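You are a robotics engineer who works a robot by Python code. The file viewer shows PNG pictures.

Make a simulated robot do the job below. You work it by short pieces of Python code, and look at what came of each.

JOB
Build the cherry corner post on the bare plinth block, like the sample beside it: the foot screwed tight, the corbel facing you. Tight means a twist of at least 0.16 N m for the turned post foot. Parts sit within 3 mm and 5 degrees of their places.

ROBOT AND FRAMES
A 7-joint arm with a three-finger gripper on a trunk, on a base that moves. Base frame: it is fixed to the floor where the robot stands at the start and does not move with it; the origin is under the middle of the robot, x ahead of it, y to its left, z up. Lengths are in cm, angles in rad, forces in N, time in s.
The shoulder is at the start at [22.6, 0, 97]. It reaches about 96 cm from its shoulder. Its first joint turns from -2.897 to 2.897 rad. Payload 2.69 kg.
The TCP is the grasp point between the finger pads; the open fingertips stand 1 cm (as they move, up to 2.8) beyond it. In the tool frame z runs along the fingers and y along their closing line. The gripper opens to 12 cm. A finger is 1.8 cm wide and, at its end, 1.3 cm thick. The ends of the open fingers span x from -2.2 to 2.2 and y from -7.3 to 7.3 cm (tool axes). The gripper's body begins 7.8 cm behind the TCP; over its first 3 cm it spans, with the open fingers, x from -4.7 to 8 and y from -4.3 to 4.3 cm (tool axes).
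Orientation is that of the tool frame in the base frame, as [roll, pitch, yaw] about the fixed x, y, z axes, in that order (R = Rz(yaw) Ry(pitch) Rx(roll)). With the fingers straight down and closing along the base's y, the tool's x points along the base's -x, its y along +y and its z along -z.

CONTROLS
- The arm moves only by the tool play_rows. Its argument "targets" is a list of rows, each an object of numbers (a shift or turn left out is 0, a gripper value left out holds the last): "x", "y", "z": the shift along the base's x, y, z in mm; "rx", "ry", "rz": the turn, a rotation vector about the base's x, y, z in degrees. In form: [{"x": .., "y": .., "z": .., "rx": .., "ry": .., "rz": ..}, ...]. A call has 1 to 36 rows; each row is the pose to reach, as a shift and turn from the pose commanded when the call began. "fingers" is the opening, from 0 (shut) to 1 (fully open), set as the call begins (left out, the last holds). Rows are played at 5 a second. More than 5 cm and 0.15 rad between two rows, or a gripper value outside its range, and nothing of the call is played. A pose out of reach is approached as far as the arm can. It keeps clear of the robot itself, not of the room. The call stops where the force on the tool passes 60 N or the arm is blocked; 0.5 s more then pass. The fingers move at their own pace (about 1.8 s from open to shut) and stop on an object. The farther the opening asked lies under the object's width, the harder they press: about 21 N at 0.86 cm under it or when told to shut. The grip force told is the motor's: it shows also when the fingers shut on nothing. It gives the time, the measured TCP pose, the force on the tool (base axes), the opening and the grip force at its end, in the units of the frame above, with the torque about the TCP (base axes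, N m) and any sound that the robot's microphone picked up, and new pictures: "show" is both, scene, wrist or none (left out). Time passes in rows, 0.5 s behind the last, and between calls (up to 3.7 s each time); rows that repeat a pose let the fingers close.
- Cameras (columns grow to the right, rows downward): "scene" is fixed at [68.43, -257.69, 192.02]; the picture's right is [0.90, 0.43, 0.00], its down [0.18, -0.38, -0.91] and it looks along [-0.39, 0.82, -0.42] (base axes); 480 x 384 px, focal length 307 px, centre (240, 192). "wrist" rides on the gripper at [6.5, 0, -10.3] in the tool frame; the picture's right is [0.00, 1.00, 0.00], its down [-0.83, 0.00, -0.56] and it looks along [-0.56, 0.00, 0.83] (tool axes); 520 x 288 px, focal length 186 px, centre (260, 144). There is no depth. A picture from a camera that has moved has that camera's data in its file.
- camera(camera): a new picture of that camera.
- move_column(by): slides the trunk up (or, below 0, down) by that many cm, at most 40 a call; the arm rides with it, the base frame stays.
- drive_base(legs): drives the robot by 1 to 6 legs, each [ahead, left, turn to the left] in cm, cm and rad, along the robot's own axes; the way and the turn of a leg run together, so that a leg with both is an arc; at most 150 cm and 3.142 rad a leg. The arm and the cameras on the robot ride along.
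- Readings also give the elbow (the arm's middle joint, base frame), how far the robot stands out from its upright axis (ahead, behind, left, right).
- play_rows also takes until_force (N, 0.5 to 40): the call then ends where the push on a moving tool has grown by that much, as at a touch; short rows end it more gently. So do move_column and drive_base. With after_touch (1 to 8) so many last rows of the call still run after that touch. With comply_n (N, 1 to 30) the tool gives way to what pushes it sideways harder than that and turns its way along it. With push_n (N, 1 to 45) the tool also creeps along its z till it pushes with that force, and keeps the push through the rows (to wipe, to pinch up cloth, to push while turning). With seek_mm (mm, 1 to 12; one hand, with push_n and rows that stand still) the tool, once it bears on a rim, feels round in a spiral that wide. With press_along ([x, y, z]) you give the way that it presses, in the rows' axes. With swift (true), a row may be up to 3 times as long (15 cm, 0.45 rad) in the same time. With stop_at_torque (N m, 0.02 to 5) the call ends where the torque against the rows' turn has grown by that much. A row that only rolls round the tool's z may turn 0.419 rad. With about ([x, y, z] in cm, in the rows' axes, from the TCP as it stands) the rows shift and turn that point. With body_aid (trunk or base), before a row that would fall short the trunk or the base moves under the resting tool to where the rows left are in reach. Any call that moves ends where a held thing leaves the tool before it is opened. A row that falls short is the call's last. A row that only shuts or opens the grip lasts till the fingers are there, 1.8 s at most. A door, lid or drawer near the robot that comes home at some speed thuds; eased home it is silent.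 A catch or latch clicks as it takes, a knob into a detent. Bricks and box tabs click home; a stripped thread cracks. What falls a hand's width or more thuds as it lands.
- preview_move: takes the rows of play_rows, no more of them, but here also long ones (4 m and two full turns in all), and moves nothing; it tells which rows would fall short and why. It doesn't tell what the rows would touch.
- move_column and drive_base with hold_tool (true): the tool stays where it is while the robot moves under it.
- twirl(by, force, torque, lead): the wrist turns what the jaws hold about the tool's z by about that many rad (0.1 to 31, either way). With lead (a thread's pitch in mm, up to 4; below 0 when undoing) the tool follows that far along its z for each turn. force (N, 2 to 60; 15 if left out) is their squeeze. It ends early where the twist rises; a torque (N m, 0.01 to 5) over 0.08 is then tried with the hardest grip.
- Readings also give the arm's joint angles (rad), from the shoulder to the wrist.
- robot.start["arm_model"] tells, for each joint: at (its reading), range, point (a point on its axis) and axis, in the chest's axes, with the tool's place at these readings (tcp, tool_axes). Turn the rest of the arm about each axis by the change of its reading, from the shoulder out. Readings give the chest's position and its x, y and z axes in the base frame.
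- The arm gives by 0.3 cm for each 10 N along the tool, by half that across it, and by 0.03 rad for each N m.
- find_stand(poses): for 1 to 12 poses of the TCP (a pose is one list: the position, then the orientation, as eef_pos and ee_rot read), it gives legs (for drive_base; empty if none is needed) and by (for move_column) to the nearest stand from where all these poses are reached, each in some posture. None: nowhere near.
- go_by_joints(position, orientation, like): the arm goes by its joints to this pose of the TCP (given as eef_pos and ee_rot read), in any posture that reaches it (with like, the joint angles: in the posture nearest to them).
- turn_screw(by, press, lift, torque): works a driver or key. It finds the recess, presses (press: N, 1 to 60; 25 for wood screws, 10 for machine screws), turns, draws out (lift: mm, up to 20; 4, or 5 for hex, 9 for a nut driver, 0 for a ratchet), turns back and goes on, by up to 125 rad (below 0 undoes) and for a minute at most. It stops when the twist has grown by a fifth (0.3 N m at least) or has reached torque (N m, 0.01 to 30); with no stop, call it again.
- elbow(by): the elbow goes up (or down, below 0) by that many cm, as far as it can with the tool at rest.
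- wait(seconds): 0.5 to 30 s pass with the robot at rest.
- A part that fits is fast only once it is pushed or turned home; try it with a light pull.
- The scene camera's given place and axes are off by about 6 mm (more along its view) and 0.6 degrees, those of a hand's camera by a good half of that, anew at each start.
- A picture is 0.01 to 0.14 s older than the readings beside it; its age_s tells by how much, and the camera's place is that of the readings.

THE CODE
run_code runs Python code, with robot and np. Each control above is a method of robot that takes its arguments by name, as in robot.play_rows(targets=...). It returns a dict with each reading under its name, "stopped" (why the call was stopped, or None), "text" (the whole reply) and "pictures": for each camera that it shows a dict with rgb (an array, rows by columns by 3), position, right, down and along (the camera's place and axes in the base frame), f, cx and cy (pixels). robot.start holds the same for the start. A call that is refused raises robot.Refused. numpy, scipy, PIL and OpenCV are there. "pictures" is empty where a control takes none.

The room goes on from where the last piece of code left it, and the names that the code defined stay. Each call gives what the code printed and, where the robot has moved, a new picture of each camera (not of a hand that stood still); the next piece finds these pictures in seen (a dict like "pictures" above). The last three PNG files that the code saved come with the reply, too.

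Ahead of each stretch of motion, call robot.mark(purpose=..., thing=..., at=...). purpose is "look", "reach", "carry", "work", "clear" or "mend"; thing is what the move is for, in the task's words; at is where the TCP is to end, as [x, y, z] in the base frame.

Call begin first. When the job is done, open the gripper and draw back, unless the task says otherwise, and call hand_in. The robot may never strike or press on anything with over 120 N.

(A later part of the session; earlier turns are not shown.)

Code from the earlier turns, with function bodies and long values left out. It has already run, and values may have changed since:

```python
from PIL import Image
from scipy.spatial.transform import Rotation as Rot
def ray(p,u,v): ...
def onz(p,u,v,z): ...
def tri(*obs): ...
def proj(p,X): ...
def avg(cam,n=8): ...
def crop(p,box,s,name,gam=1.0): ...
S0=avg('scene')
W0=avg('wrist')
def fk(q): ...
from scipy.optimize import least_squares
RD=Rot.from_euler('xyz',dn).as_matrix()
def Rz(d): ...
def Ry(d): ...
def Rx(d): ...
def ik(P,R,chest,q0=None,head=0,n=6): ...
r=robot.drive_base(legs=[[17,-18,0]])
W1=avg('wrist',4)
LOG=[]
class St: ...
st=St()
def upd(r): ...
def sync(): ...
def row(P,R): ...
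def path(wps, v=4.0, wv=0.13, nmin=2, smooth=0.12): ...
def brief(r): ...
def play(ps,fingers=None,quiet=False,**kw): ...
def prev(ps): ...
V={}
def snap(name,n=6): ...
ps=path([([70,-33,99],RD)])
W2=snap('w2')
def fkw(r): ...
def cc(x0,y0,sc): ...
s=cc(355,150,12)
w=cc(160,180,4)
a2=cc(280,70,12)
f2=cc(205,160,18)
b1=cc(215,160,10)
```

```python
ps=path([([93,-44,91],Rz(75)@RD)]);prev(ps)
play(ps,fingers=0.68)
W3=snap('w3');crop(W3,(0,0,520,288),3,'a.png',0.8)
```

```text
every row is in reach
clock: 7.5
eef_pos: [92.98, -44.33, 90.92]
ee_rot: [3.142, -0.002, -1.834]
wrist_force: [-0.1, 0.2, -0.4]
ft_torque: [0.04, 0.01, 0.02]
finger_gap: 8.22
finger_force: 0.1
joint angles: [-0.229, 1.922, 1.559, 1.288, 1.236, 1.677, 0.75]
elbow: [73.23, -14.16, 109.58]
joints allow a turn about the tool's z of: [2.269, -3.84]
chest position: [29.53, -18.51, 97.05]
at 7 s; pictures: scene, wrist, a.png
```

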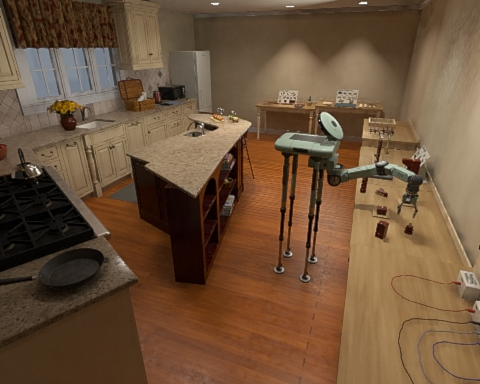

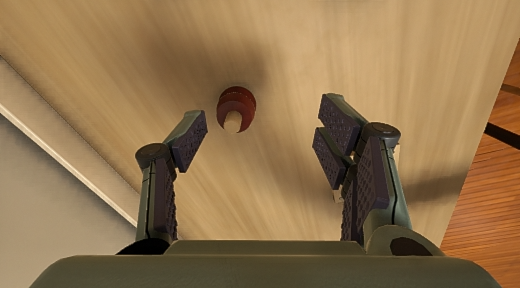

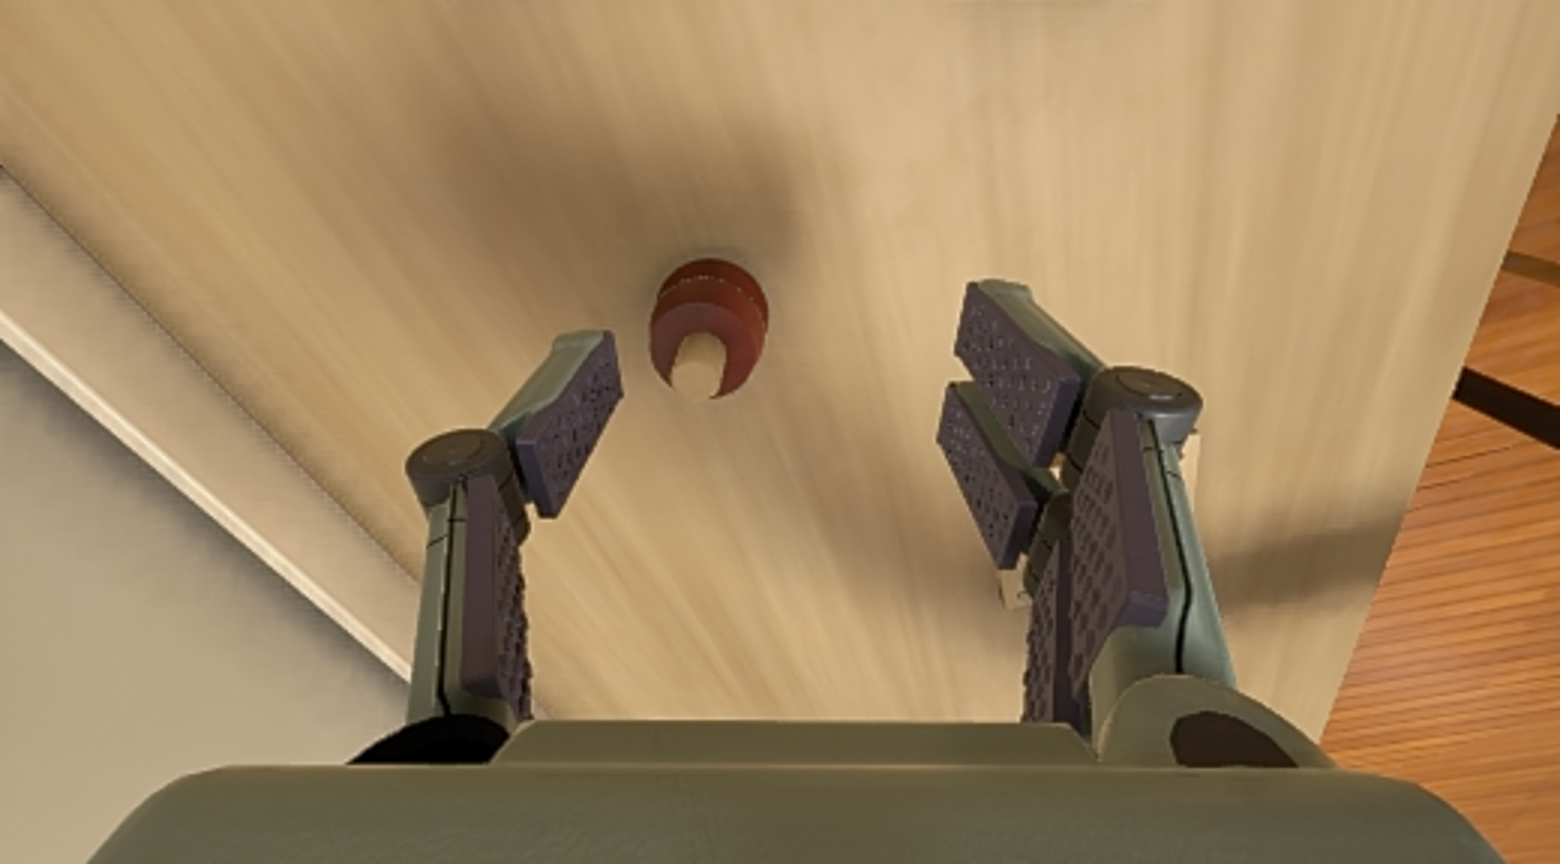

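```python
print(fkw(st.r)[0])
crop(W3,(165,80,265,180),10,'a.png',0.55)
crop(W3,(300,85,380,195),10,'b.png',0.55)
A=np.hstack([W2['rgb'][95:215,105:185],W2['rgb'][95:215,335:430]])
crop({'rgb':A},(0,0,175,120),9,'c.png',0.55)
```

```text
[ 92.99 -44.24  90.93]
at 7 s; pictures: a.png, b.png, c.png
```

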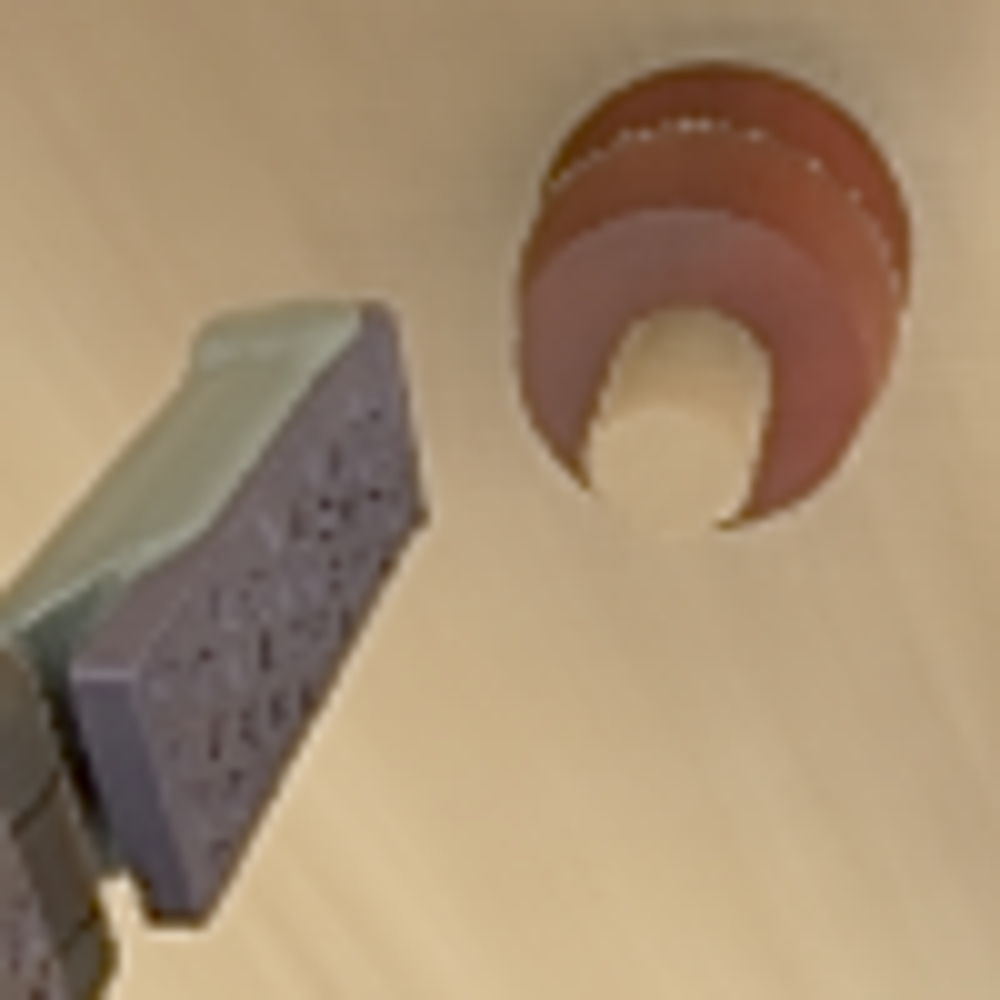

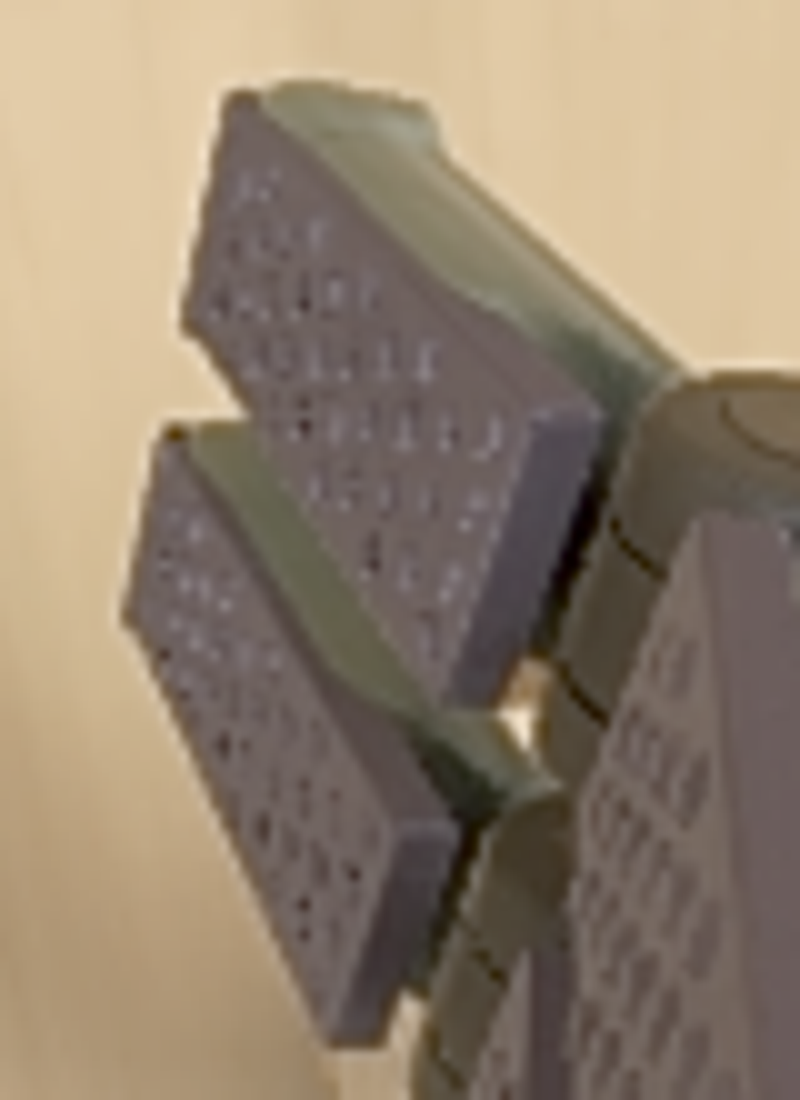

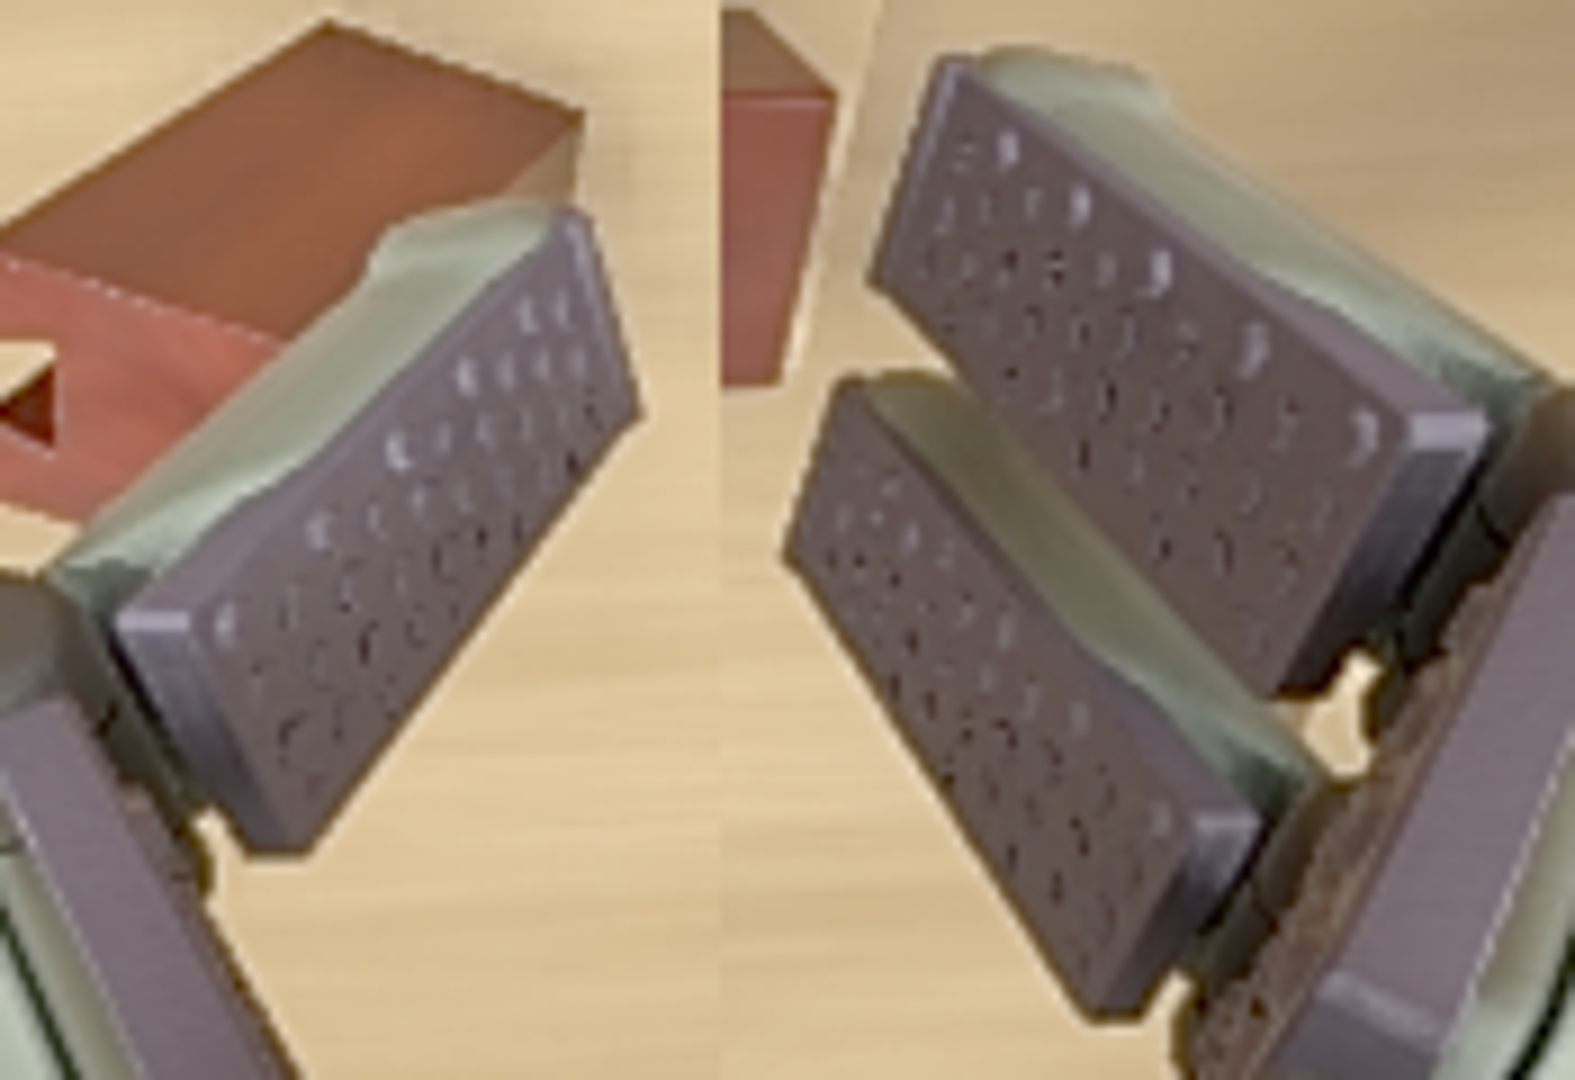

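```python
a3=cc(165,80,10);b3=cc(300,85,10);cl=cc(105,95,9);cr=cc(335-80,95,9)
W0['r']=robot.start;W1['r']=LOG[0];V['w0']=W0;V['w1']=W1
C0=np.array([6.5,0,-10.3]);th=np.arctan2(0.5553,0.8317)
M0=np.array([[0,1,0],[-np.cos(th),0,-np.sin(th)],[-np.sin(th),0,np.cos(th)]]).T
def toolpose(p):
    r=p['r'];p1,R1=fkw(r);p2=np.array(r['eef_pos']);R2=Rot.from_euler('xyz',r['ee_rot']).as_matrix()
    R3=np.array([p['right'],p['down'],p['along']]).T@M0.T;p3=p['position']-R3@C0
    return (p1+p2+p3)/3,Rot.from_matrix(np.array([R1,R2,R3])).mean(weights=[2,1,1]).as_matrix()
for k,p in V.items():
    p1,R1=fkw(p['r']);print(k,R1.T@(p['position']-p1),Rot.from_matrix(R1.T@np.array([p['right'],p['down'],p['along']]).T@M0.T).as_rotvec(degrees=True))
PADS=[(12.01,[cl(588,207),cl(645,418),cl(192,618),cl(308,858),cr(940,55),cr(866,283),cr(1408,425),cr(1272,699),cr(836,378),cr(781,560),cr(1195,822),cr(1090,1024)]),
(8.2,[a3(393,302),a3(431,519),a3(133,675),a3(205,928),b3(226,90),b3(180,328),b3(537,413),b3(443,712),b3(160,427),b3(121,620),b3(396,828),b3(330,1049)])]
OBS={'stud':[('S',s(330,675),1),('w0',w(542,226),.7),('w2',a2(592,700),.5)],
'ftop':[('S',s(668,885),1),('w1',b1(772,805),.7),('w2',f2(353,737),.3),('w3',a3(668,478),.6)],
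'fsh':[('w1',b1(760,725),.7),('w2',f2(387,570),.5),('w3',a3(694,374),.5)],
'bb1':[('S',s(243,1040),.7),('w0',w(110,123),.5),('w1',b1(262,130),.4),('w2',cl(328,18),.4)],
'bb2':[('w0',w(176,140),.5),('w1',b1(442,182),.4),('w2',cl(586,113),.4)],
'bt1':[('w1',b1(222,452),.5),('w2',(306/3,368/3),.6)],
'pl':[('S',s(213,800),.7),('w0',w(458,100),.5),('w2',a2(108,147),.5)]}
for n,x,y in[('c1',(497,188),(357,447)),('c2',(584,184),(817,427)),('c3',(579,230),(741,811)),('c4',(498,233),(322,836)),('s1',(474,122),(194,239)),('s2',(591,118),(815,203)),('s3',(475,190),(172,765))]:
    OBS[n]=[('w0',w(*x),.4),('w2',a2(*y),.3)]
def mkcam(P,M,f,cx,cy): return dict(position=P,right=M[:,0],down=M[:,1],along=M[:,2],f=f,cx=cx,cy=cy)
def rv(v): return Rot.from_rotvec(v).as_matrix()
def wcam(x,P=np.zeros(3),R=np.eye(3)): return mkcam(P+R@(C0+x[:3]),R@rv(x[3:6])@M0,186.2,260.,144.)
def scam(x): return mkcam(S0['position']+x[:3],rv(x[3:6])@np.array([S0['right'],S0['down'],S0['along']]).T,307.3,240.,192.)
def ba(usepads=True,show=True):
    vs=sorted({o[0] for l in OBS.values() for o in l}-{'S'});ns=list(OBS)
    TP={k:toolpose(V[k]) for k in vs}
    X0=[tri(*[((S0 if o[0]=='S' else V[o[0]]),*o[1]) for o in OBS[n]])[0] for n in ns]
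    npd=len(PADS);k0=16+npd
    x0=np.r_[np.zeros(12),0.9,1.3,3.7,0,[1]+[2.3]*(npd-1),np.zeros(6*len(vs)),np.ravel(X0)]
    def cams(x):
        c={'S':scam(x[6:12])}
        for i,k in enumerate(vs):
            e=x[k0+6*i:k0+6*i+6];c[k]=wcam(x,TP[k][0]+e[:3],rv(e[3:])@TP[k][1])
        return c
    def f(x,det=False):
        res=[x[:3]/.35,x[3:6]/.006,x[6:9]/.7,x[9:12]/.01,[(x[12]-.9)/.05,(x[13]-1.3)/.07,(x[14]-3.7)/1,x[15]/.1,(x[16]-1)/.06],(x[17:k0]-2.3)/1];D={}
        c=cams(x);e=x[k0:k0+6*len(vs)].reshape(-1,6);res+=[e[:,:3].ravel()/.04,e[:,3:].ravel()/.001]
        if usepads:
          for j,(g,uv) in enumerate(PADS):
            h=g/2+x[15];zt=x[16+j]
            P=[[xc+sx*x[12],y,z] for xc,y in((0,-h),(x[13],h),(-x[13],h)) for z in(zt,zt-x[14]) for sx in(1,-1)]
            d=proj(wcam(x),P)-np.array(uv);res.append(d.ravel()/.6);D['pad%d'%j]=d.round(1).tolist()
        X=x[k0+6*len(vs):].reshape(-1,3)
        for n,Xi in zip(ns,X):
            D[n]=[Xi.round(2).tolist()]
            for k,uv,sg in OBS[n]:
                d=proj(c[k],Xi)-uv;res.append(d/sg);D[n].append((k,d.round(1).tolist()))
        return D if det else np.concatenate(res)
    r=least_squares(f,x0,loss='soft_l1',f_scale=2);sd=np.sqrt(np.diag(np.linalg.inv(r.jac.T@r.jac)))
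    x=r.x;print('wrist',x[:3],np.degrees(x[3:6]),'sd',sd[:3],np.degrees(sd[3:6]),'scene',x[6:9],np.degrees(x[9:12]),'pad',x[12:k0],'cost',r.cost)
    if show:
        for k,v in f(x,True).items():print(k,v)
    return x,cams(x),dict(zip(ns,x[k0+6*len(vs):].reshape(-1,3)))
_=ba(False,False);print(_[2]['fsh'],_[2]['stud'])
XC,CAM,PT=ba()
```

```text
w2 [  6.46  -0.09 -10.24] [ 0.1  -0.07 -0.12]
w3 [  6.36  -0.09 -10.3 ] [-0.01  0.01 -0.19]
w0 [  6.37  -0.08 -10.36] [ 0.    0.01 -0.31]
w1 [  6.38   0.02 -10.46] [ 0.01  0.03 -0.31]
wrist [-0.1  -0.07  0.01] [ 0.04  0.13 -0.45] sd [0.21 0.15 0.35] [0.26 0.17 0.12] scene [-0.03 -0.01  0.02] [-0.01  0.01 -0.19] pad [ 0.9  1.3  3.7 -0.   1.   2.3] cost 4.178546840068208
[ 97.36 -41.02  79.  ] [ 78.86 -21.32  81.37]
wrist [-0.24 -0.24 -0.03] [-0.19  0.63 -0.68] sd [0.06 0.03 0.12] [0.12 0.14 0.09] scene [-0.03 -0.03  0.  ] [-0.08  0.04 -0.2 ] pad [0.87 1.3  4.81 0.15 1.   2.33] cost 41.76200191884299
pad0 [[-0.7, 0.0], [-0.9, -1.2], [0.0, 0.3], [0.4, 0.9], [0.2, -0.0], [0.7, -0.8], [0.3, -0.4], [-1.6, 0.6], [0.6, -0.6], [0.5, -1.1], [-0.1, -0.0], [-0.8, 0.4]]
pad1 [[-0.9, 0.2], [-1.3, -0.5], [1.3, 0.2], [1.1, 0.7], [1.0, 0.0], [0.9, -0.6], [-0.9, 0.2], [-0.9, -0.2], [0.9, -0.4], [1.0, -0.8], [-0.1, 0.6], [-0.6, 0.7]]
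stud [[78.91, -21.1, 80.91], ('S', [0.8, 0.2]), ('w0', [0.6, 0.3]), ('w2', [-0.2, -0.1])]
ftop [[97.48, -40.87, 81.27], ('S', [0.5, -0.3]), ('w1', [-0.2, 0.3]), ('w2', [0.2, 0.1]), ('w3', [0.2, -0.4])]
fsh [[97.49, -40.89, 78.48], ('w1', [-0.3, -0.1]), ('w2', [0.0, 0.0]), ('w3', [0.0, 0.1])]
bb1 [[76.14, -56.4, 73.77], ('S', [-0.6, -0.1]), ('w0', [-0.4, 0.2]), ('w1', [-0.1, -0.0]), ('w2', [0.2, -0.0])]
bb2 [[78.25, -51.31, 73.75], ('w0', [-0.5, -0.0]), ('w1', [-0.1, 0.3]), ('w2', [0.3, -0.2])]
bt1 [[76.27, -56.44, 84.76], ('w1', [-0.0, 0.1]), ('w2', [0.0, -0.0])]
pl [[73.02, -27.67, 73.71], ('S', [0.0, 0.2]), ('w0', [-0.2, 0.0]), ('w2', [0.1, -0.0])]
c1 [[75.52, -24.79, 79.84], ('w0', [0.4, 0.1]), ('w2', [-0.1, -0.0])]
c2 [[75.24, -18.29, 79.65], ('w0', [0.0, 0.0]), ('w2', [-0.0, -0.0])]
c3 [[81.57, -17.75, 79.58], ('w0', [0.0, 0.0]), ('w2', [-0.0, -0.0])]
c4 [[82.13, -24.23, 79.53], ('w0', [0.1, 0.0]), ('w2', [-0.0, -0.0])]
s1 [[74.08, -26.42, 74.98], ('w0', [-0.2, -0.0]), ('w2', [0.1, 0.0])]
s2 [[73.38, -17.01, 75.12], ('w0', [0.2, 0.0]), ('w2', [-0.0, -0.0])]
s3 [[83.55, -25.68, 74.82], ('w0', [-0.2, -0.0]), ('w2', [0.1, 0.0])]
at 7 s; pictures: none, as the robot has not moved
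```

```python
def sync():
    p1,R1=fkw(st.r); st.cp=(p1+st.p)/2; st.cR=Rot.from_matrix(np.array([R1,st.R])).mean(weights=[2,1]).as_matrix()
sync()
ps=path([([97.4,-40.95,85],Rz(133)@RD)]);prev(ps)
play(ps);print(fkw(st.r)[0])
W4=snap('w4');crop(W4,(0,0,520,288),3,'a.png',0.8)
crop(W4,(205,70,315,240),7,'b.png',0.55)
```

```text
every row is in reach
clock: 9.9
eef_pos: [97.5, -40.74, 84.94]
ee_rot: [3.137, -0.002, -0.816]
wrist_force: [0.4, -0.4, -0.7]
ft_torque: [-0.01, 0.0, -0.01]
finger_gap: 8.22
finger_force: 0.1
joint angles: [-0.253, 1.883, 1.7, 1.22, 1.23, 1.559, -0.129]
elbow: [73.59, -13.18, 107.53]
joints allow a turn about the tool's z of: [3.142, -2.967]
chest position: [29.53, -18.51, 97.05]
[ 97.42 -40.71  84.96]
at 10 s; pictures: scene, wrist, a.png, b.png
```

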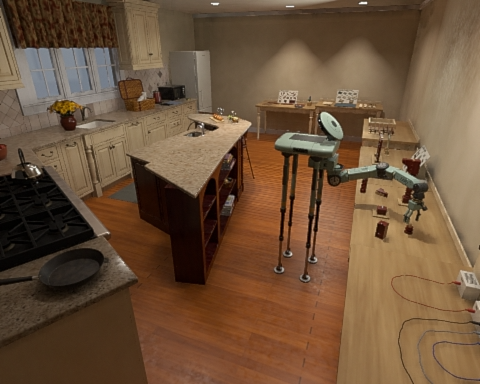

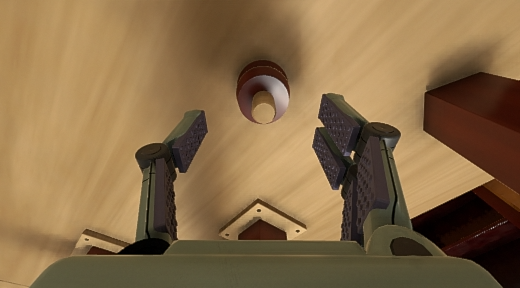

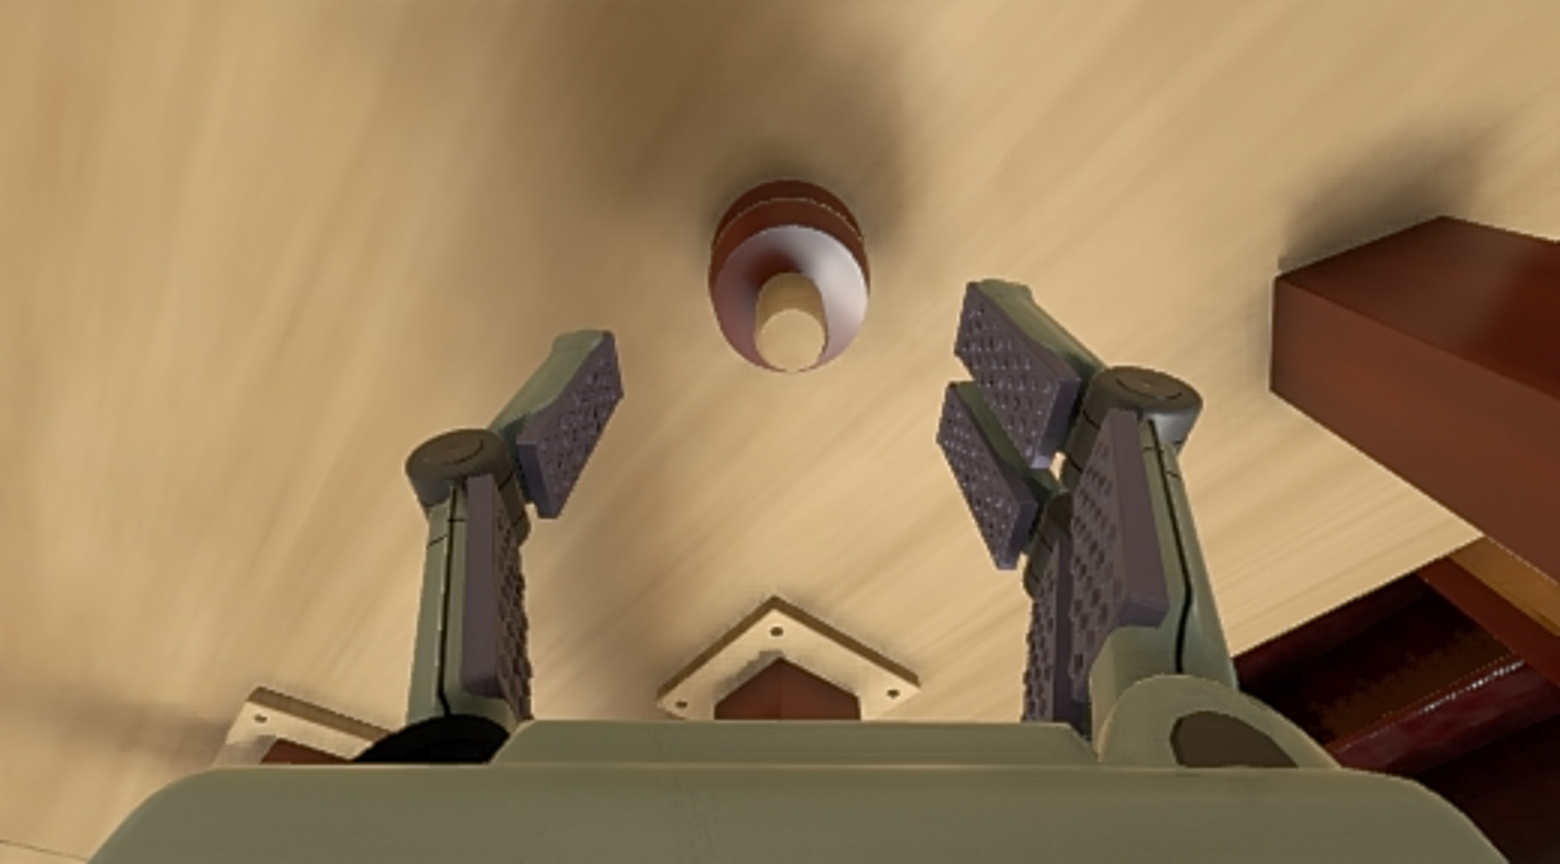

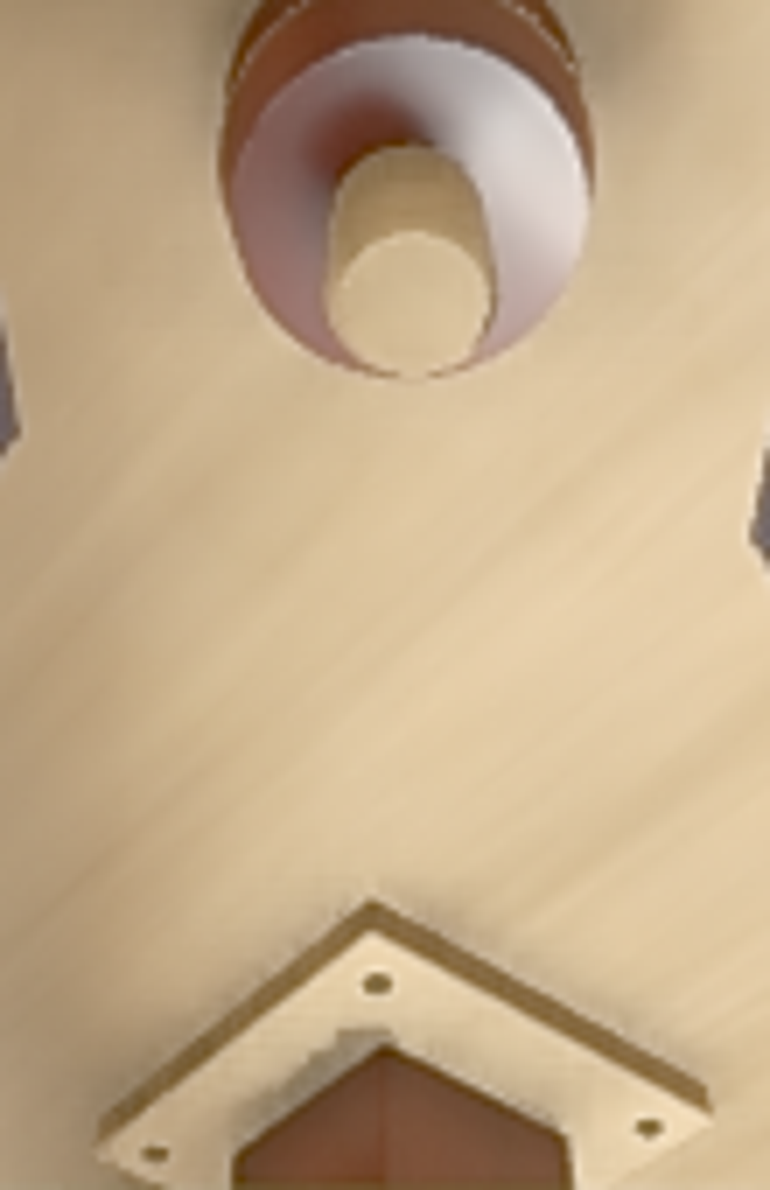

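```python
b4=cc(205,70,7)
OBS['ftop'].append(('w4',b4(411,305),.3));OBS['fsh'].append(('w4',b4(409,214),.5))
OBS['s3'].append(('w4',b4(376,984),.3));OBS['s1'].append(('w4',b4(649,1127),.3))
OBS['bb2'].append(('w4',(1270/3,389/3),.6))
def proj(p,X):
    d=np.array(X,float)-p['position']; z=d@p['along'];x=(d@p['right'])/z;y=(d@p['down'])/z
    k=1+p.get('k',0)*(x*x+y*y)
    return np.stack([p['cx']+p['f']*x*k,p['cy']+p['f']*y*k],-1)
def ray(p,u,v):
    xd=(u-p['cx'])/p['f'];yd=(v-p['cy'])/p['f'];x,y=xd,yd
    for i in range(20):
        k=1+p.get('k',0)*(x*x+y*y);x,y=xd/k,yd/k
    d=np.array(p['along'])+np.array(p['right'])*x+np.array(p['down'])*y
    return np.array(p['position'],float),d/np.linalg.norm(d)
def wcam(x,P=np.zeros(3),R=np.eye(3)):
    c=mkcam(P+R@(C0+x[:3]),R@rv(x[3:6])@M0,186.2*(1+x[16]),260.,144.);c['k']=x[17];return c
def scam(x):
    c=mkcam(S0['position']+x[6:9],rv(x[9:12])@np.array([S0['right'],S0['down'],S0['along']]).T,307.3*(1+x[18]),240.,192.);c['k']=x[19];return c
CONS=[lambda P:(P['ftop']-P['fsh'])[:2]/.02,lambda P:(P['bb1']-P['bt1'])[:2]/.05,
 lambda P:np.array([P['c1'][2]-P[k][2] for k in('c2','c3','c4')]+[P['s1'][2]-P[k][2] for k in('s2','s3')]+[P['bb1'][2]-P[k][2] for k in('bb2','pl')])/.04,
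 lambda P:np.r_[((P['c1']+P['c2']+P['c3']+P['c4'])/4-P['stud'])[:2],((P['s2']+P['s3'])/2-P['stud'])[:2]]/.04]
def ba(usepads=True,show=True,sf=.01,sk=.03):
    vs=sorted({o[0] for l in OBS.values() for o in l}-{'S'});ns=list(OBS)
    TP={k:toolpose(V[k]) for k in vs}
    X0=[tri(*[((S0 if o[0]=='S' else V[o[0]]),*o[1]) for o in OBS[n]])[0] for n in ns]
    npd=len(PADS);k0=21+npd
    x0=np.r_[np.zeros(12),0.9,1.3,4.7,0,0,0,0,0,0,[1]+[2.3]*(npd-1),np.zeros(6*len(vs)),np.ravel(X0)]
    def cams(x):
        c={'S':scam(x)}
        for i,k in enumerate(vs):
            e=x[k0+6*i:k0+6*i+6];c[k]=wcam(x,TP[k][0]+e[:3],rv(e[3:])@TP[k][1])
        return c
    def f(x,det=False):
        res=[x[:3]/.35,x[3:6]/.006,x[6:9]/.7,x[9:12]/.01,[(x[12]-.9)/.05,(x[13]-1.3)/.07,(x[14]-4.7)/1,x[15]/.15,(x[21]-1)/.06,x[16]/sf,x[17]/sk,x[18]/sf,x[19]/sk,x[20]/.1],(x[22:k0]-2.3)/1];D={}
        c=cams(x);e=x[k0:k0+6*len(vs)].reshape(-1,6);res+=[e[:,:3].ravel()/.04,e[:,3:].ravel()/.001]
        if usepads:
          for j,(g,uv) in enumerate(PADS):
            h=g/2+x[15];zt=x[21+j]
            P=[[xc+sx*x[12],sy*(h+dy),z] for xc,sy in((0,-1),(x[13],1),(-x[13],1)) for z,dy in((zt,0),(zt-x[14],x[20])) for sx in(1,-1)]
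            d=proj(wcam(x),P)-np.array(uv);res.append(d.ravel()/.6);D['pad%d'%j]=d.round(1).tolist()
        X=x[k0+6*len(vs):].reshape(-1,3)
        for n,Xi in zip(ns,X):
            D[n]=[Xi.round(2).tolist()]
            for k,uv,sg in OBS[n]:
                d=proj(c[k],Xi)-uv;res.append(d/sg);D[n].append((k,d.round(1).tolist()))
        P=dict(zip(ns,X));res+=[g(P) for g in CONS]
        return D if det else np.concatenate(res)
    r=least_squares(f,x0,loss='soft_l1',f_scale=2,x_scale='jac');sd=np.sqrt(np.diag(np.linalg.inv(r.jac.T@r.jac)))
    x=r.x;print('wrist',x[:3],np.degrees(x[3:6]),'sd',sd[:3],np.degrees(sd[3:6]),'scene',x[6:9],np.degrees(x[9:12]),'pad',x[12:16],x[20:k0],'f,k%',100*x[16:20],100*sd[16:20],'cost',r.cost)
    if show:
        for k,v in f(x,True).items():print(k,v)
    return x,cams(x),dict(zip(ns,x[k0+6*len(vs):].reshape(-1,3)))
for up in(False,True):
    for sf,sk in((1e-4,1e-4),(1e-4,.03),(.01,.03)):
        _=ba(up,False,sf,sk);print('   ',_[2]['fsh'],_[2]['stud'],_[2]['bb1'])
XC,CAM,PT=ba()
```

```text
wrist [-0.15 -0.16  0.  ] [-0.01  0.1  -0.49] sd [0.09 0.09 0.35] [0.14 0.12 0.11] scene [-0.01 -0.02  0.02] [ 0.   -0.02 -0.18] pad [0.9 1.3 4.7 0. ] [0.  1.  2.3] f,k% [ 0. -0. -0. -0.] [0.01 0.01 0.01 0.01] cost 7.635146924080775
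    [ 97.45 -41.02  78.99] [ 78.62 -21.54  81.81] [ 76.29 -56.45  74.16]
wrist [-0.17 -0.15  0.  ] [ 0.01  0.1  -0.49] sd [0.12 0.09 0.35] [0.15 0.12 0.12] scene [-0.02 -0.01  0.02] [ 0.01 -0.01 -0.16] pad [0.9 1.3 4.7 0. ] [-0.   1.   2.3] f,k% [ 0.   -0.36 -0.   -0.53] [0.01 1.06 0.01 2.46] cost 7.552903569260527
    [ 97.44 -41.02  79.03] [ 78.63 -21.54  81.85] [ 76.28 -56.46  74.2 ]
wrist [-0.17 -0.15  0.  ] [ 0.01  0.09 -0.49] sd [0.16 0.09 0.35] [0.15 0.15 0.12] scene [-0.03 -0.01  0.02] [ 0.01  0.01 -0.14] pad [ 0.9  1.3  4.7 -0. ] [-0.   1.   2.3] f,k% [ 0.04 -0.36 -0.13 -0.46] [0.56 1.06 0.92 2.5 ] cost 7.540468765533369
    [ 97.44 -41.02  79.02] [ 78.63 -21.55  81.84] [ 76.28 -56.46  74.2 ]
wrist [-0.15 -0.19  0.14] [ 0.03  0.1  -0.56] sd [0.05 0.02 0.1 ] [0.08 0.11 0.06] scene [-0.01 -0.03  0.01] [-0.03 -0.03 -0.18] pad [0.88 1.3  4.63 0.04] [0.17 1.   2.32] f,k% [ 0. -0. -0. -0.] [0.01 0.01 0.01 0.01] cost 17.075581204030286
    [ 97.47 -41.01  78.85] [ 78.61 -21.54  81.67] [ 76.32 -56.47  74.02]
wrist [-0.17 -0.18  0.17] [ 0.04  0.1  -0.55] sd [0.07 0.02 0.13] [0.08 0.11 0.06] scene [-0.02 -0.02  0.01] [-0.03 -0.01 -0.16] pad [0.87 1.3  4.62 0.03] [0.17 1.   2.32] f,k% [ 0.   -0.45 -0.   -0.56] [0.01 0.87 0.01 2.45] cost 16.917453709752102
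    [ 97.46 -41.01  78.85] [ 78.62 -21.55  81.67] [ 76.3  -56.49  74.03]
wrist [-0.15 -0.18  0.15] [ 0.03  0.07 -0.56] sd [0.08 0.02 0.13] [0.08 0.13 0.06] scene [-0.03 -0.01  0.01] [-0.03 -0.   -0.14] pad [0.88 1.3  4.62 0.03] [0.17 1.   2.32] f,k% [ 0.24 -0.46 -0.13 -0.44] [0.43 0.87 0.92 2.49] cost 16.740531263133924
    [ 97.46 -41.    78.85] [ 78.64 -21.56  81.65] [ 76.32 -56.46  74.02]
wrist [-0.15 -0.18  0.15] [ 0.03  0.07 -0.56] sd [0.08 0.02 0.13] [0.08 0.13 0.06] scene [-0.03 -0.01  0.01] [-0.03 -0.   -0.14] pad [0.88 1.3  4.62 0.03] [0.17 1.   2.32] f,k% [ 0.24 -0.46 -0.13 -0.44] [0.43 0.87 0.92 2.49] cost 16.740531263133924
pad0 [[0.1, 0.6], [0.1, -0.4], [-0.5, 0.0], [0.1, 0.2], [-0.2, 0.3], [0.1, -0.1], [0.8, -0.3], [-1.3, 0.5], [0.0, 0.1], [-0.1, -0.3], [0.2, -0.3], [-0.6, -0.1]]
pad1 [[0.1, 0.5], [-0.2, 0.0], [0.2, -0.1], [0.2, 0.1], [0.2, 0.1], [0.1, -0.3], [-0.0, 0.0], [-0.2, -0.5], [0.1, 0.0], [0.2, -0.3], [0.5, 0.2], [-0.1, 0.2]]
stud [[78.64, -21.56, 81.65], ('S', [0.4, -0.1]), ('w0', [0.2, 1.0]), ('w2', [-0.1, -0.5])]
ftop [[97.46, -41.0, 81.61], ('S', [0.2, -0.3]), ('w1', [-0.1, 0.1]), ('w2', [0.0, 0.1]), ('w3', [-0.1, -0.3]), ('w4', [0.0, -0.0])]
fsh [[97.46, -41.0, 78.85], ('w1', [-0.1, -0.3]), ('w2', [-0.0, -0.1]), ('w3', [-0.1, -0.1]), ('w4', [-0.3, 0.3])]
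bb1 [[76.32, -56.46, 74.02], ('S', [-0.5, -0.1]), ('w0', [0.0, -0.1]), ('w1', [0.1, 0.0]), ('w2', [-0.1, 0.1])]
bb2 [[78.41, -51.39, 74.02], ('w0', [-0.1, -0.3]), ('w1', [0.0, 0.3]), ('w2', [-0.1, -0.1]), ('w4', [-0.2, -0.1])]
bt1 [[76.33, -56.46, 84.94], ('w1', [0.1, -0.1]), ('w2', [-0.1, 0.0])]
pl [[73.2, -27.87, 74.02], ('S', [0.2, 0.3]), ('w0', [-0.2, 0.1]), ('w2', [0.1, -0.1])]
c1 [[75.67, -24.97, 80.01], ('w0', [0.5, -0.2]), ('w2', [-0.1, 0.0])]
c2 [[75.3, -18.62, 80.01], ('w0', [-0.2, 0.2]), ('w2', [0.0, -0.0])]
c3 [[81.53, -18.12, 80.01], ('w0', [-0.2, 0.1]), ('w2', [0.1, -0.0])]
c4 [[82.05, -24.5, 80.01], ('w0', [0.0, 0.1]), ('w2', [-0.0, -0.0])]
s1 [[74.27, -26.59, 75.24], ('w0', [-0.1, -0.0]), ('w2', [0.2, 0.1]), ('w4', [0.1, -0.1])]
s2 [[73.63, -17.24, 75.24], ('w0', [0.1, -0.2]), ('w2', [0.0, 0.1])]
s3 [[83.63, -25.9, 75.24], ('w0', [-0.1, -0.0]), ('w2', [0.2, 0.1]), ('w4', [0.1, -0.0])]
at 10 s; pictures: none, as the robot has not moved
```

```python
XC,CAM,PT=ba(True,False,1e-4,1e-4)
from PIL import ImageDraw
def camof(k):
    if k=='S': return scam(XC)
    return CAM[k] if k in CAM else wcam(XC,*toolpose(V[k]))
def circ(c,r,R=np.eye(3)):
    t=np.linspace(0,2*np.pi,60);return np.array(c)+(R@np.array([r*np.cos(t),r*np.sin(t),0*t])).T
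def over(k,box,sc,curves=(),name=None,gam=.6,cam=None,img=None):
    p=img if img is not None else (S0 if k=='S' else V[k]);c=cam or camof(k)
    a=np.clip(255*(np.asarray(p['rgb'],float)/255)**gam,0,255).astype(np.uint8)
    im=Image.fromarray(a).crop(box);im=im.resize((im.width*sc,im.height*sc),Image.BICUBIC);d=ImageDraw.Draw(im)
    cols=['lime','cyan','yellow','magenta','blue','white']
    for i,cv in enumerate(curves):
        uv=(proj(c,cv)-box[:2])*sc;d.line([tuple(x) for x in uv],fill=cols[i%6],width=1)
    if name: im.save(name)
    return im
def side(ims,name):
    W=sum(i.width for i in ims);H=max(i.height for i in ims);o=Image.new('RGB',(W,H));x=0
    for i in ims:o.paste(i,(x,0));x+=i.width
    o.save(name)
F=PT['fsh'][:2]
cv=[circ([*F,74.9],2.75),circ([*F,77.2],2.55),circ([*F,78.85],2.3),circ([*F,81.6],.9)]
side([over('w1',(275,208,305,243),16,cv),over('w2',(210,165,245,208),14,cv),over('w4',(230,55,296,130),8,cv)],'a.png')
```

```text
wrist [-0.15 -0.19  0.14] [ 0.03  0.1  -0.56] sd [0.05 0.02 0.1 ] [0.08 0.11 0.06] scene [-0.01 -0.03  0.01] [-0.03 -0.03 -0.18] pad [0.88 1.3  4.63 0.04] [0.17 1.   2.32] f,k% [ 0. -0. -0. -0.] [0.01 0.01 0.01 0.01] cost 17.075581204030286
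at 10 s; pictures: a.png
```

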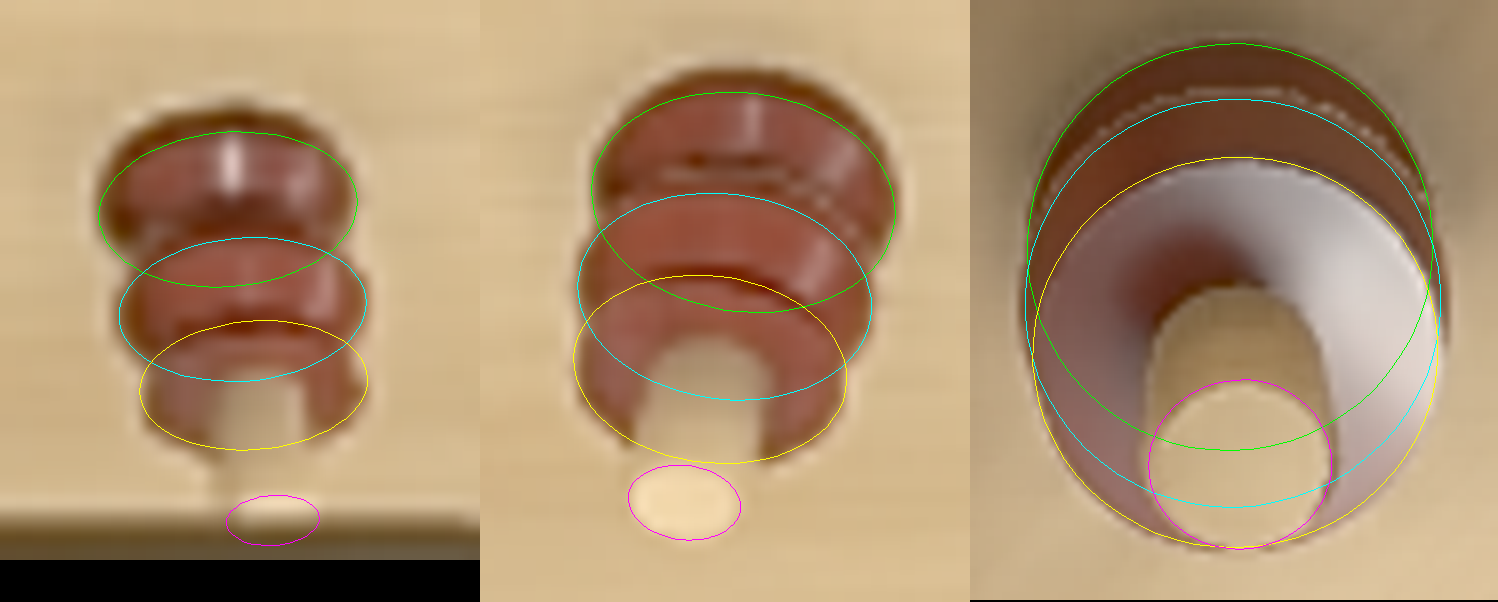

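```python
sync()
RF=Rz(133)@RD
ps=path([([97.47,-41.01,78.2],RF)],v=2.5)
play(ps,fingers=0.58);print(fkw(st.r)[0])
W5=snap('w5')
im1=over('w5',(190,70,335,240),5,cv)
im1.save('a.png')
```

```text
clock: 11.3
eef_pos: [97.49, -40.87, 78.28]
ee_rot: [-3.135, -0.003, -0.825]
wrist_force: [0.5, -0.3, -0.3]
ft_torque: [0.02, 0.02, -0.01]
finger_gap: 6.99
finger_force: 0.0
joint angles: [-0.25, 1.815, 1.777, 1.264, 1.279, 1.454, -0.147]
elbow: [73.96, -13.41, 105.04]
joints allow a turn about the tool's z of: [3.142, -2.967]
chest position: [29.53, -18.5, 97.06]
[ 97.5  -40.9   78.37]
at 11 s; pictures: scene, wrist, a.png
```

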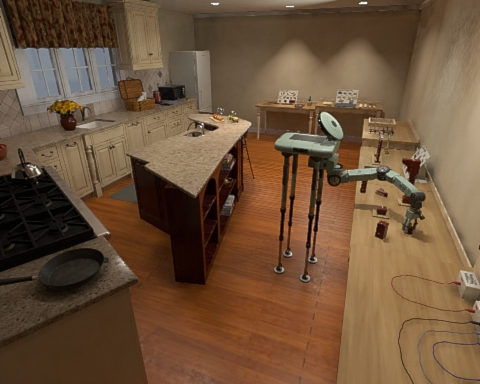

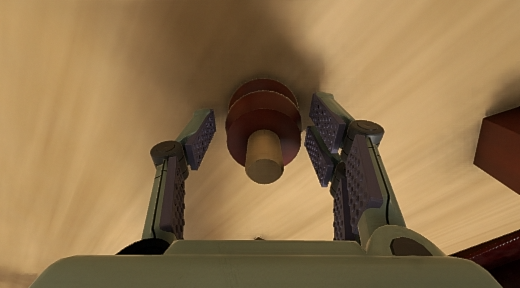

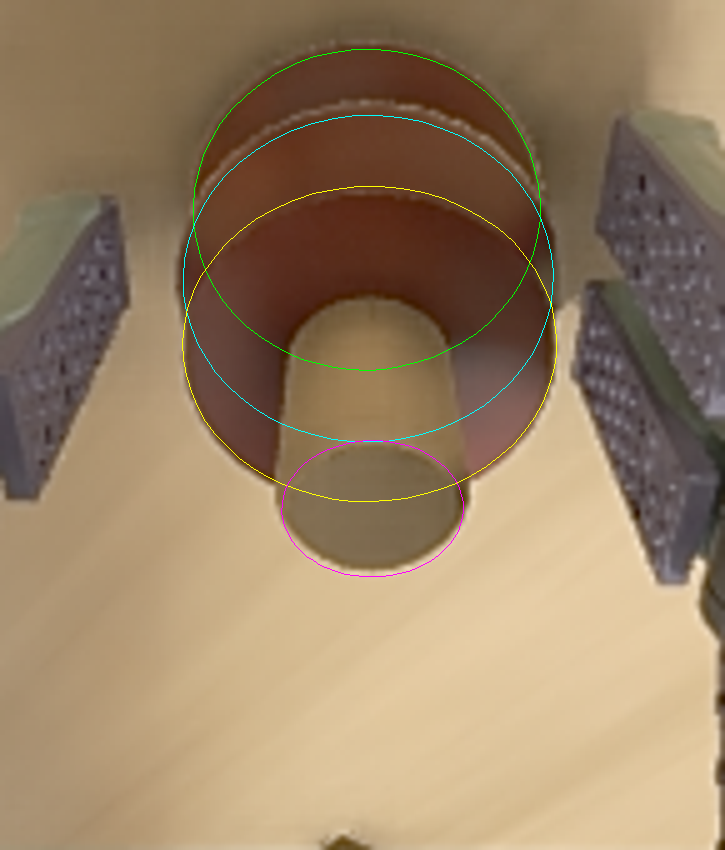

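```python
P=np.array([97.45,-41.11,78.2])
play([(P,RF)]*3,fingers=0.0);print(fkw(st.r)[0])
W6=snap('w6')
over('w6',(190,70,335,240),5,cv,'a.png')
```

```text
clock: 12.4
eef_pos: [97.4, -41.06, 78.3]
ee_rot: [-3.135, -0.003, -0.825]
wrist_force: [0.3, -0.6, -0.4]
mean force: [0.28, 0.11, -0.12]
ft_torque: [-0.02, -0.03, -0.02]
finger_gap: 5.38
finger_force: 19.9
joint angles: [-0.246, 1.815, 1.777, 1.262, 1.279, 1.454, -0.15]
elbow: [74.41, -13.55, 104.85]
joints allow a turn about the tool's z of: [3.142, -2.967]
chest position: [29.53, -18.51, 97.06]
[ 97.47 -41.11  78.39]
at 12 s; pictures: scene, wrist, a.png
```

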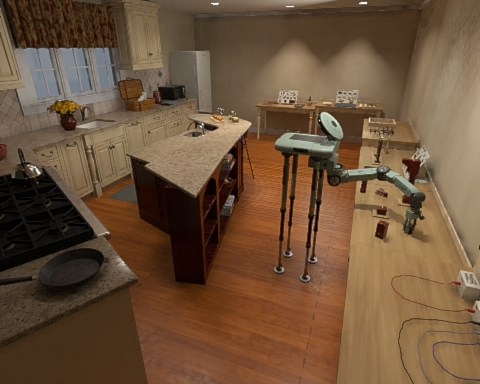

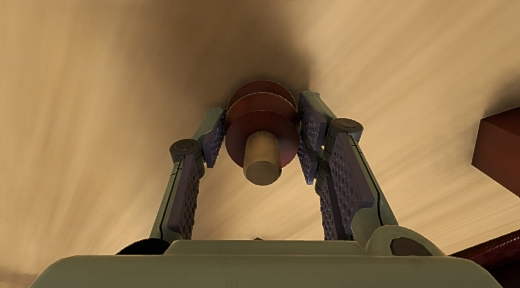

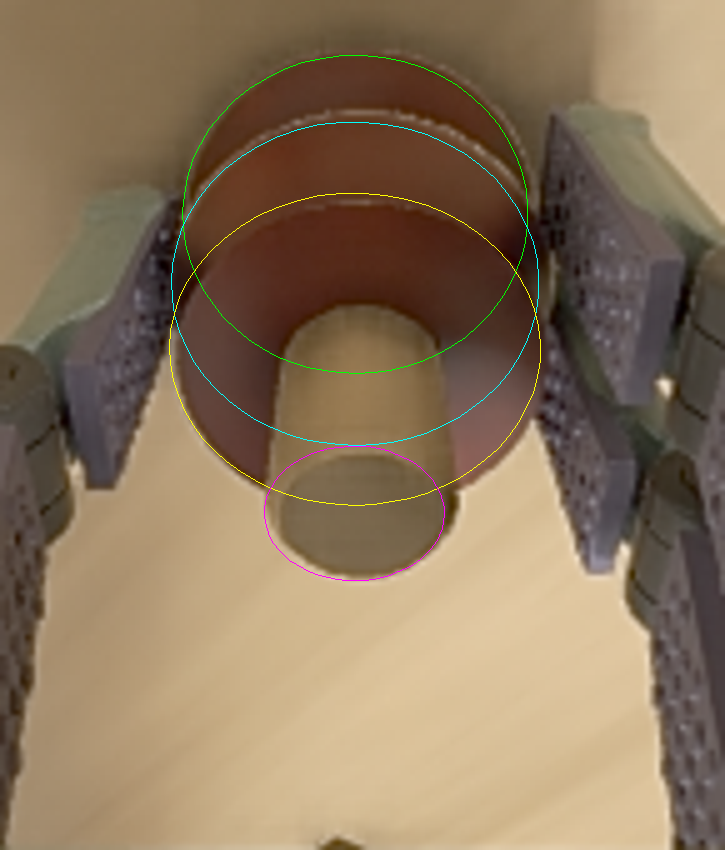

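```python
AX=np.array([78.62,-21.55])
robot.mark(purpose="carry",thing="turned post foot",at=[78.6,-21.55,85.5])
ps=path([([96.5,-40,86],RF),([88,-31,89],RF),([*AX,88.6],RF),([*AX,86.8],RF)],v=3.5);prev(ps)
play(ps);print(fkw(st.r)[0])
W7=snap('w7')
pl=[np.array([PT[k] for k in('c1','c2','c3','c4','c1')])]+[circ(PT[k],.35) for k in('s1','s2','s3')]
over('w7',(160,10,360,210),5,pl,'a.png')
```

```text
every row is in reach
clock: 15.4
eef_pos: [78.74, -21.45, 86.92]
ee_rot: [-3.135, -0.003, -0.825]
wrist_force: [-0.3, 0.4, -0.1]
ft_torque: [0.04, 0.0, 0.0]
finger_gap: 5.38
finger_force: 19.7
joint angles: [-1.045, 1.874, 1.354, 2.117, 1.206, 1.59, -0.284]
elbow: [59.56, 8.97, 108.45]
joints allow a turn about the tool's z of: [3.316, -2.793]
chest position: [29.53, -18.51, 97.06]
[ 78.73 -21.48  87.01]
at 15 s; pictures: scene, wrist, a.png
```

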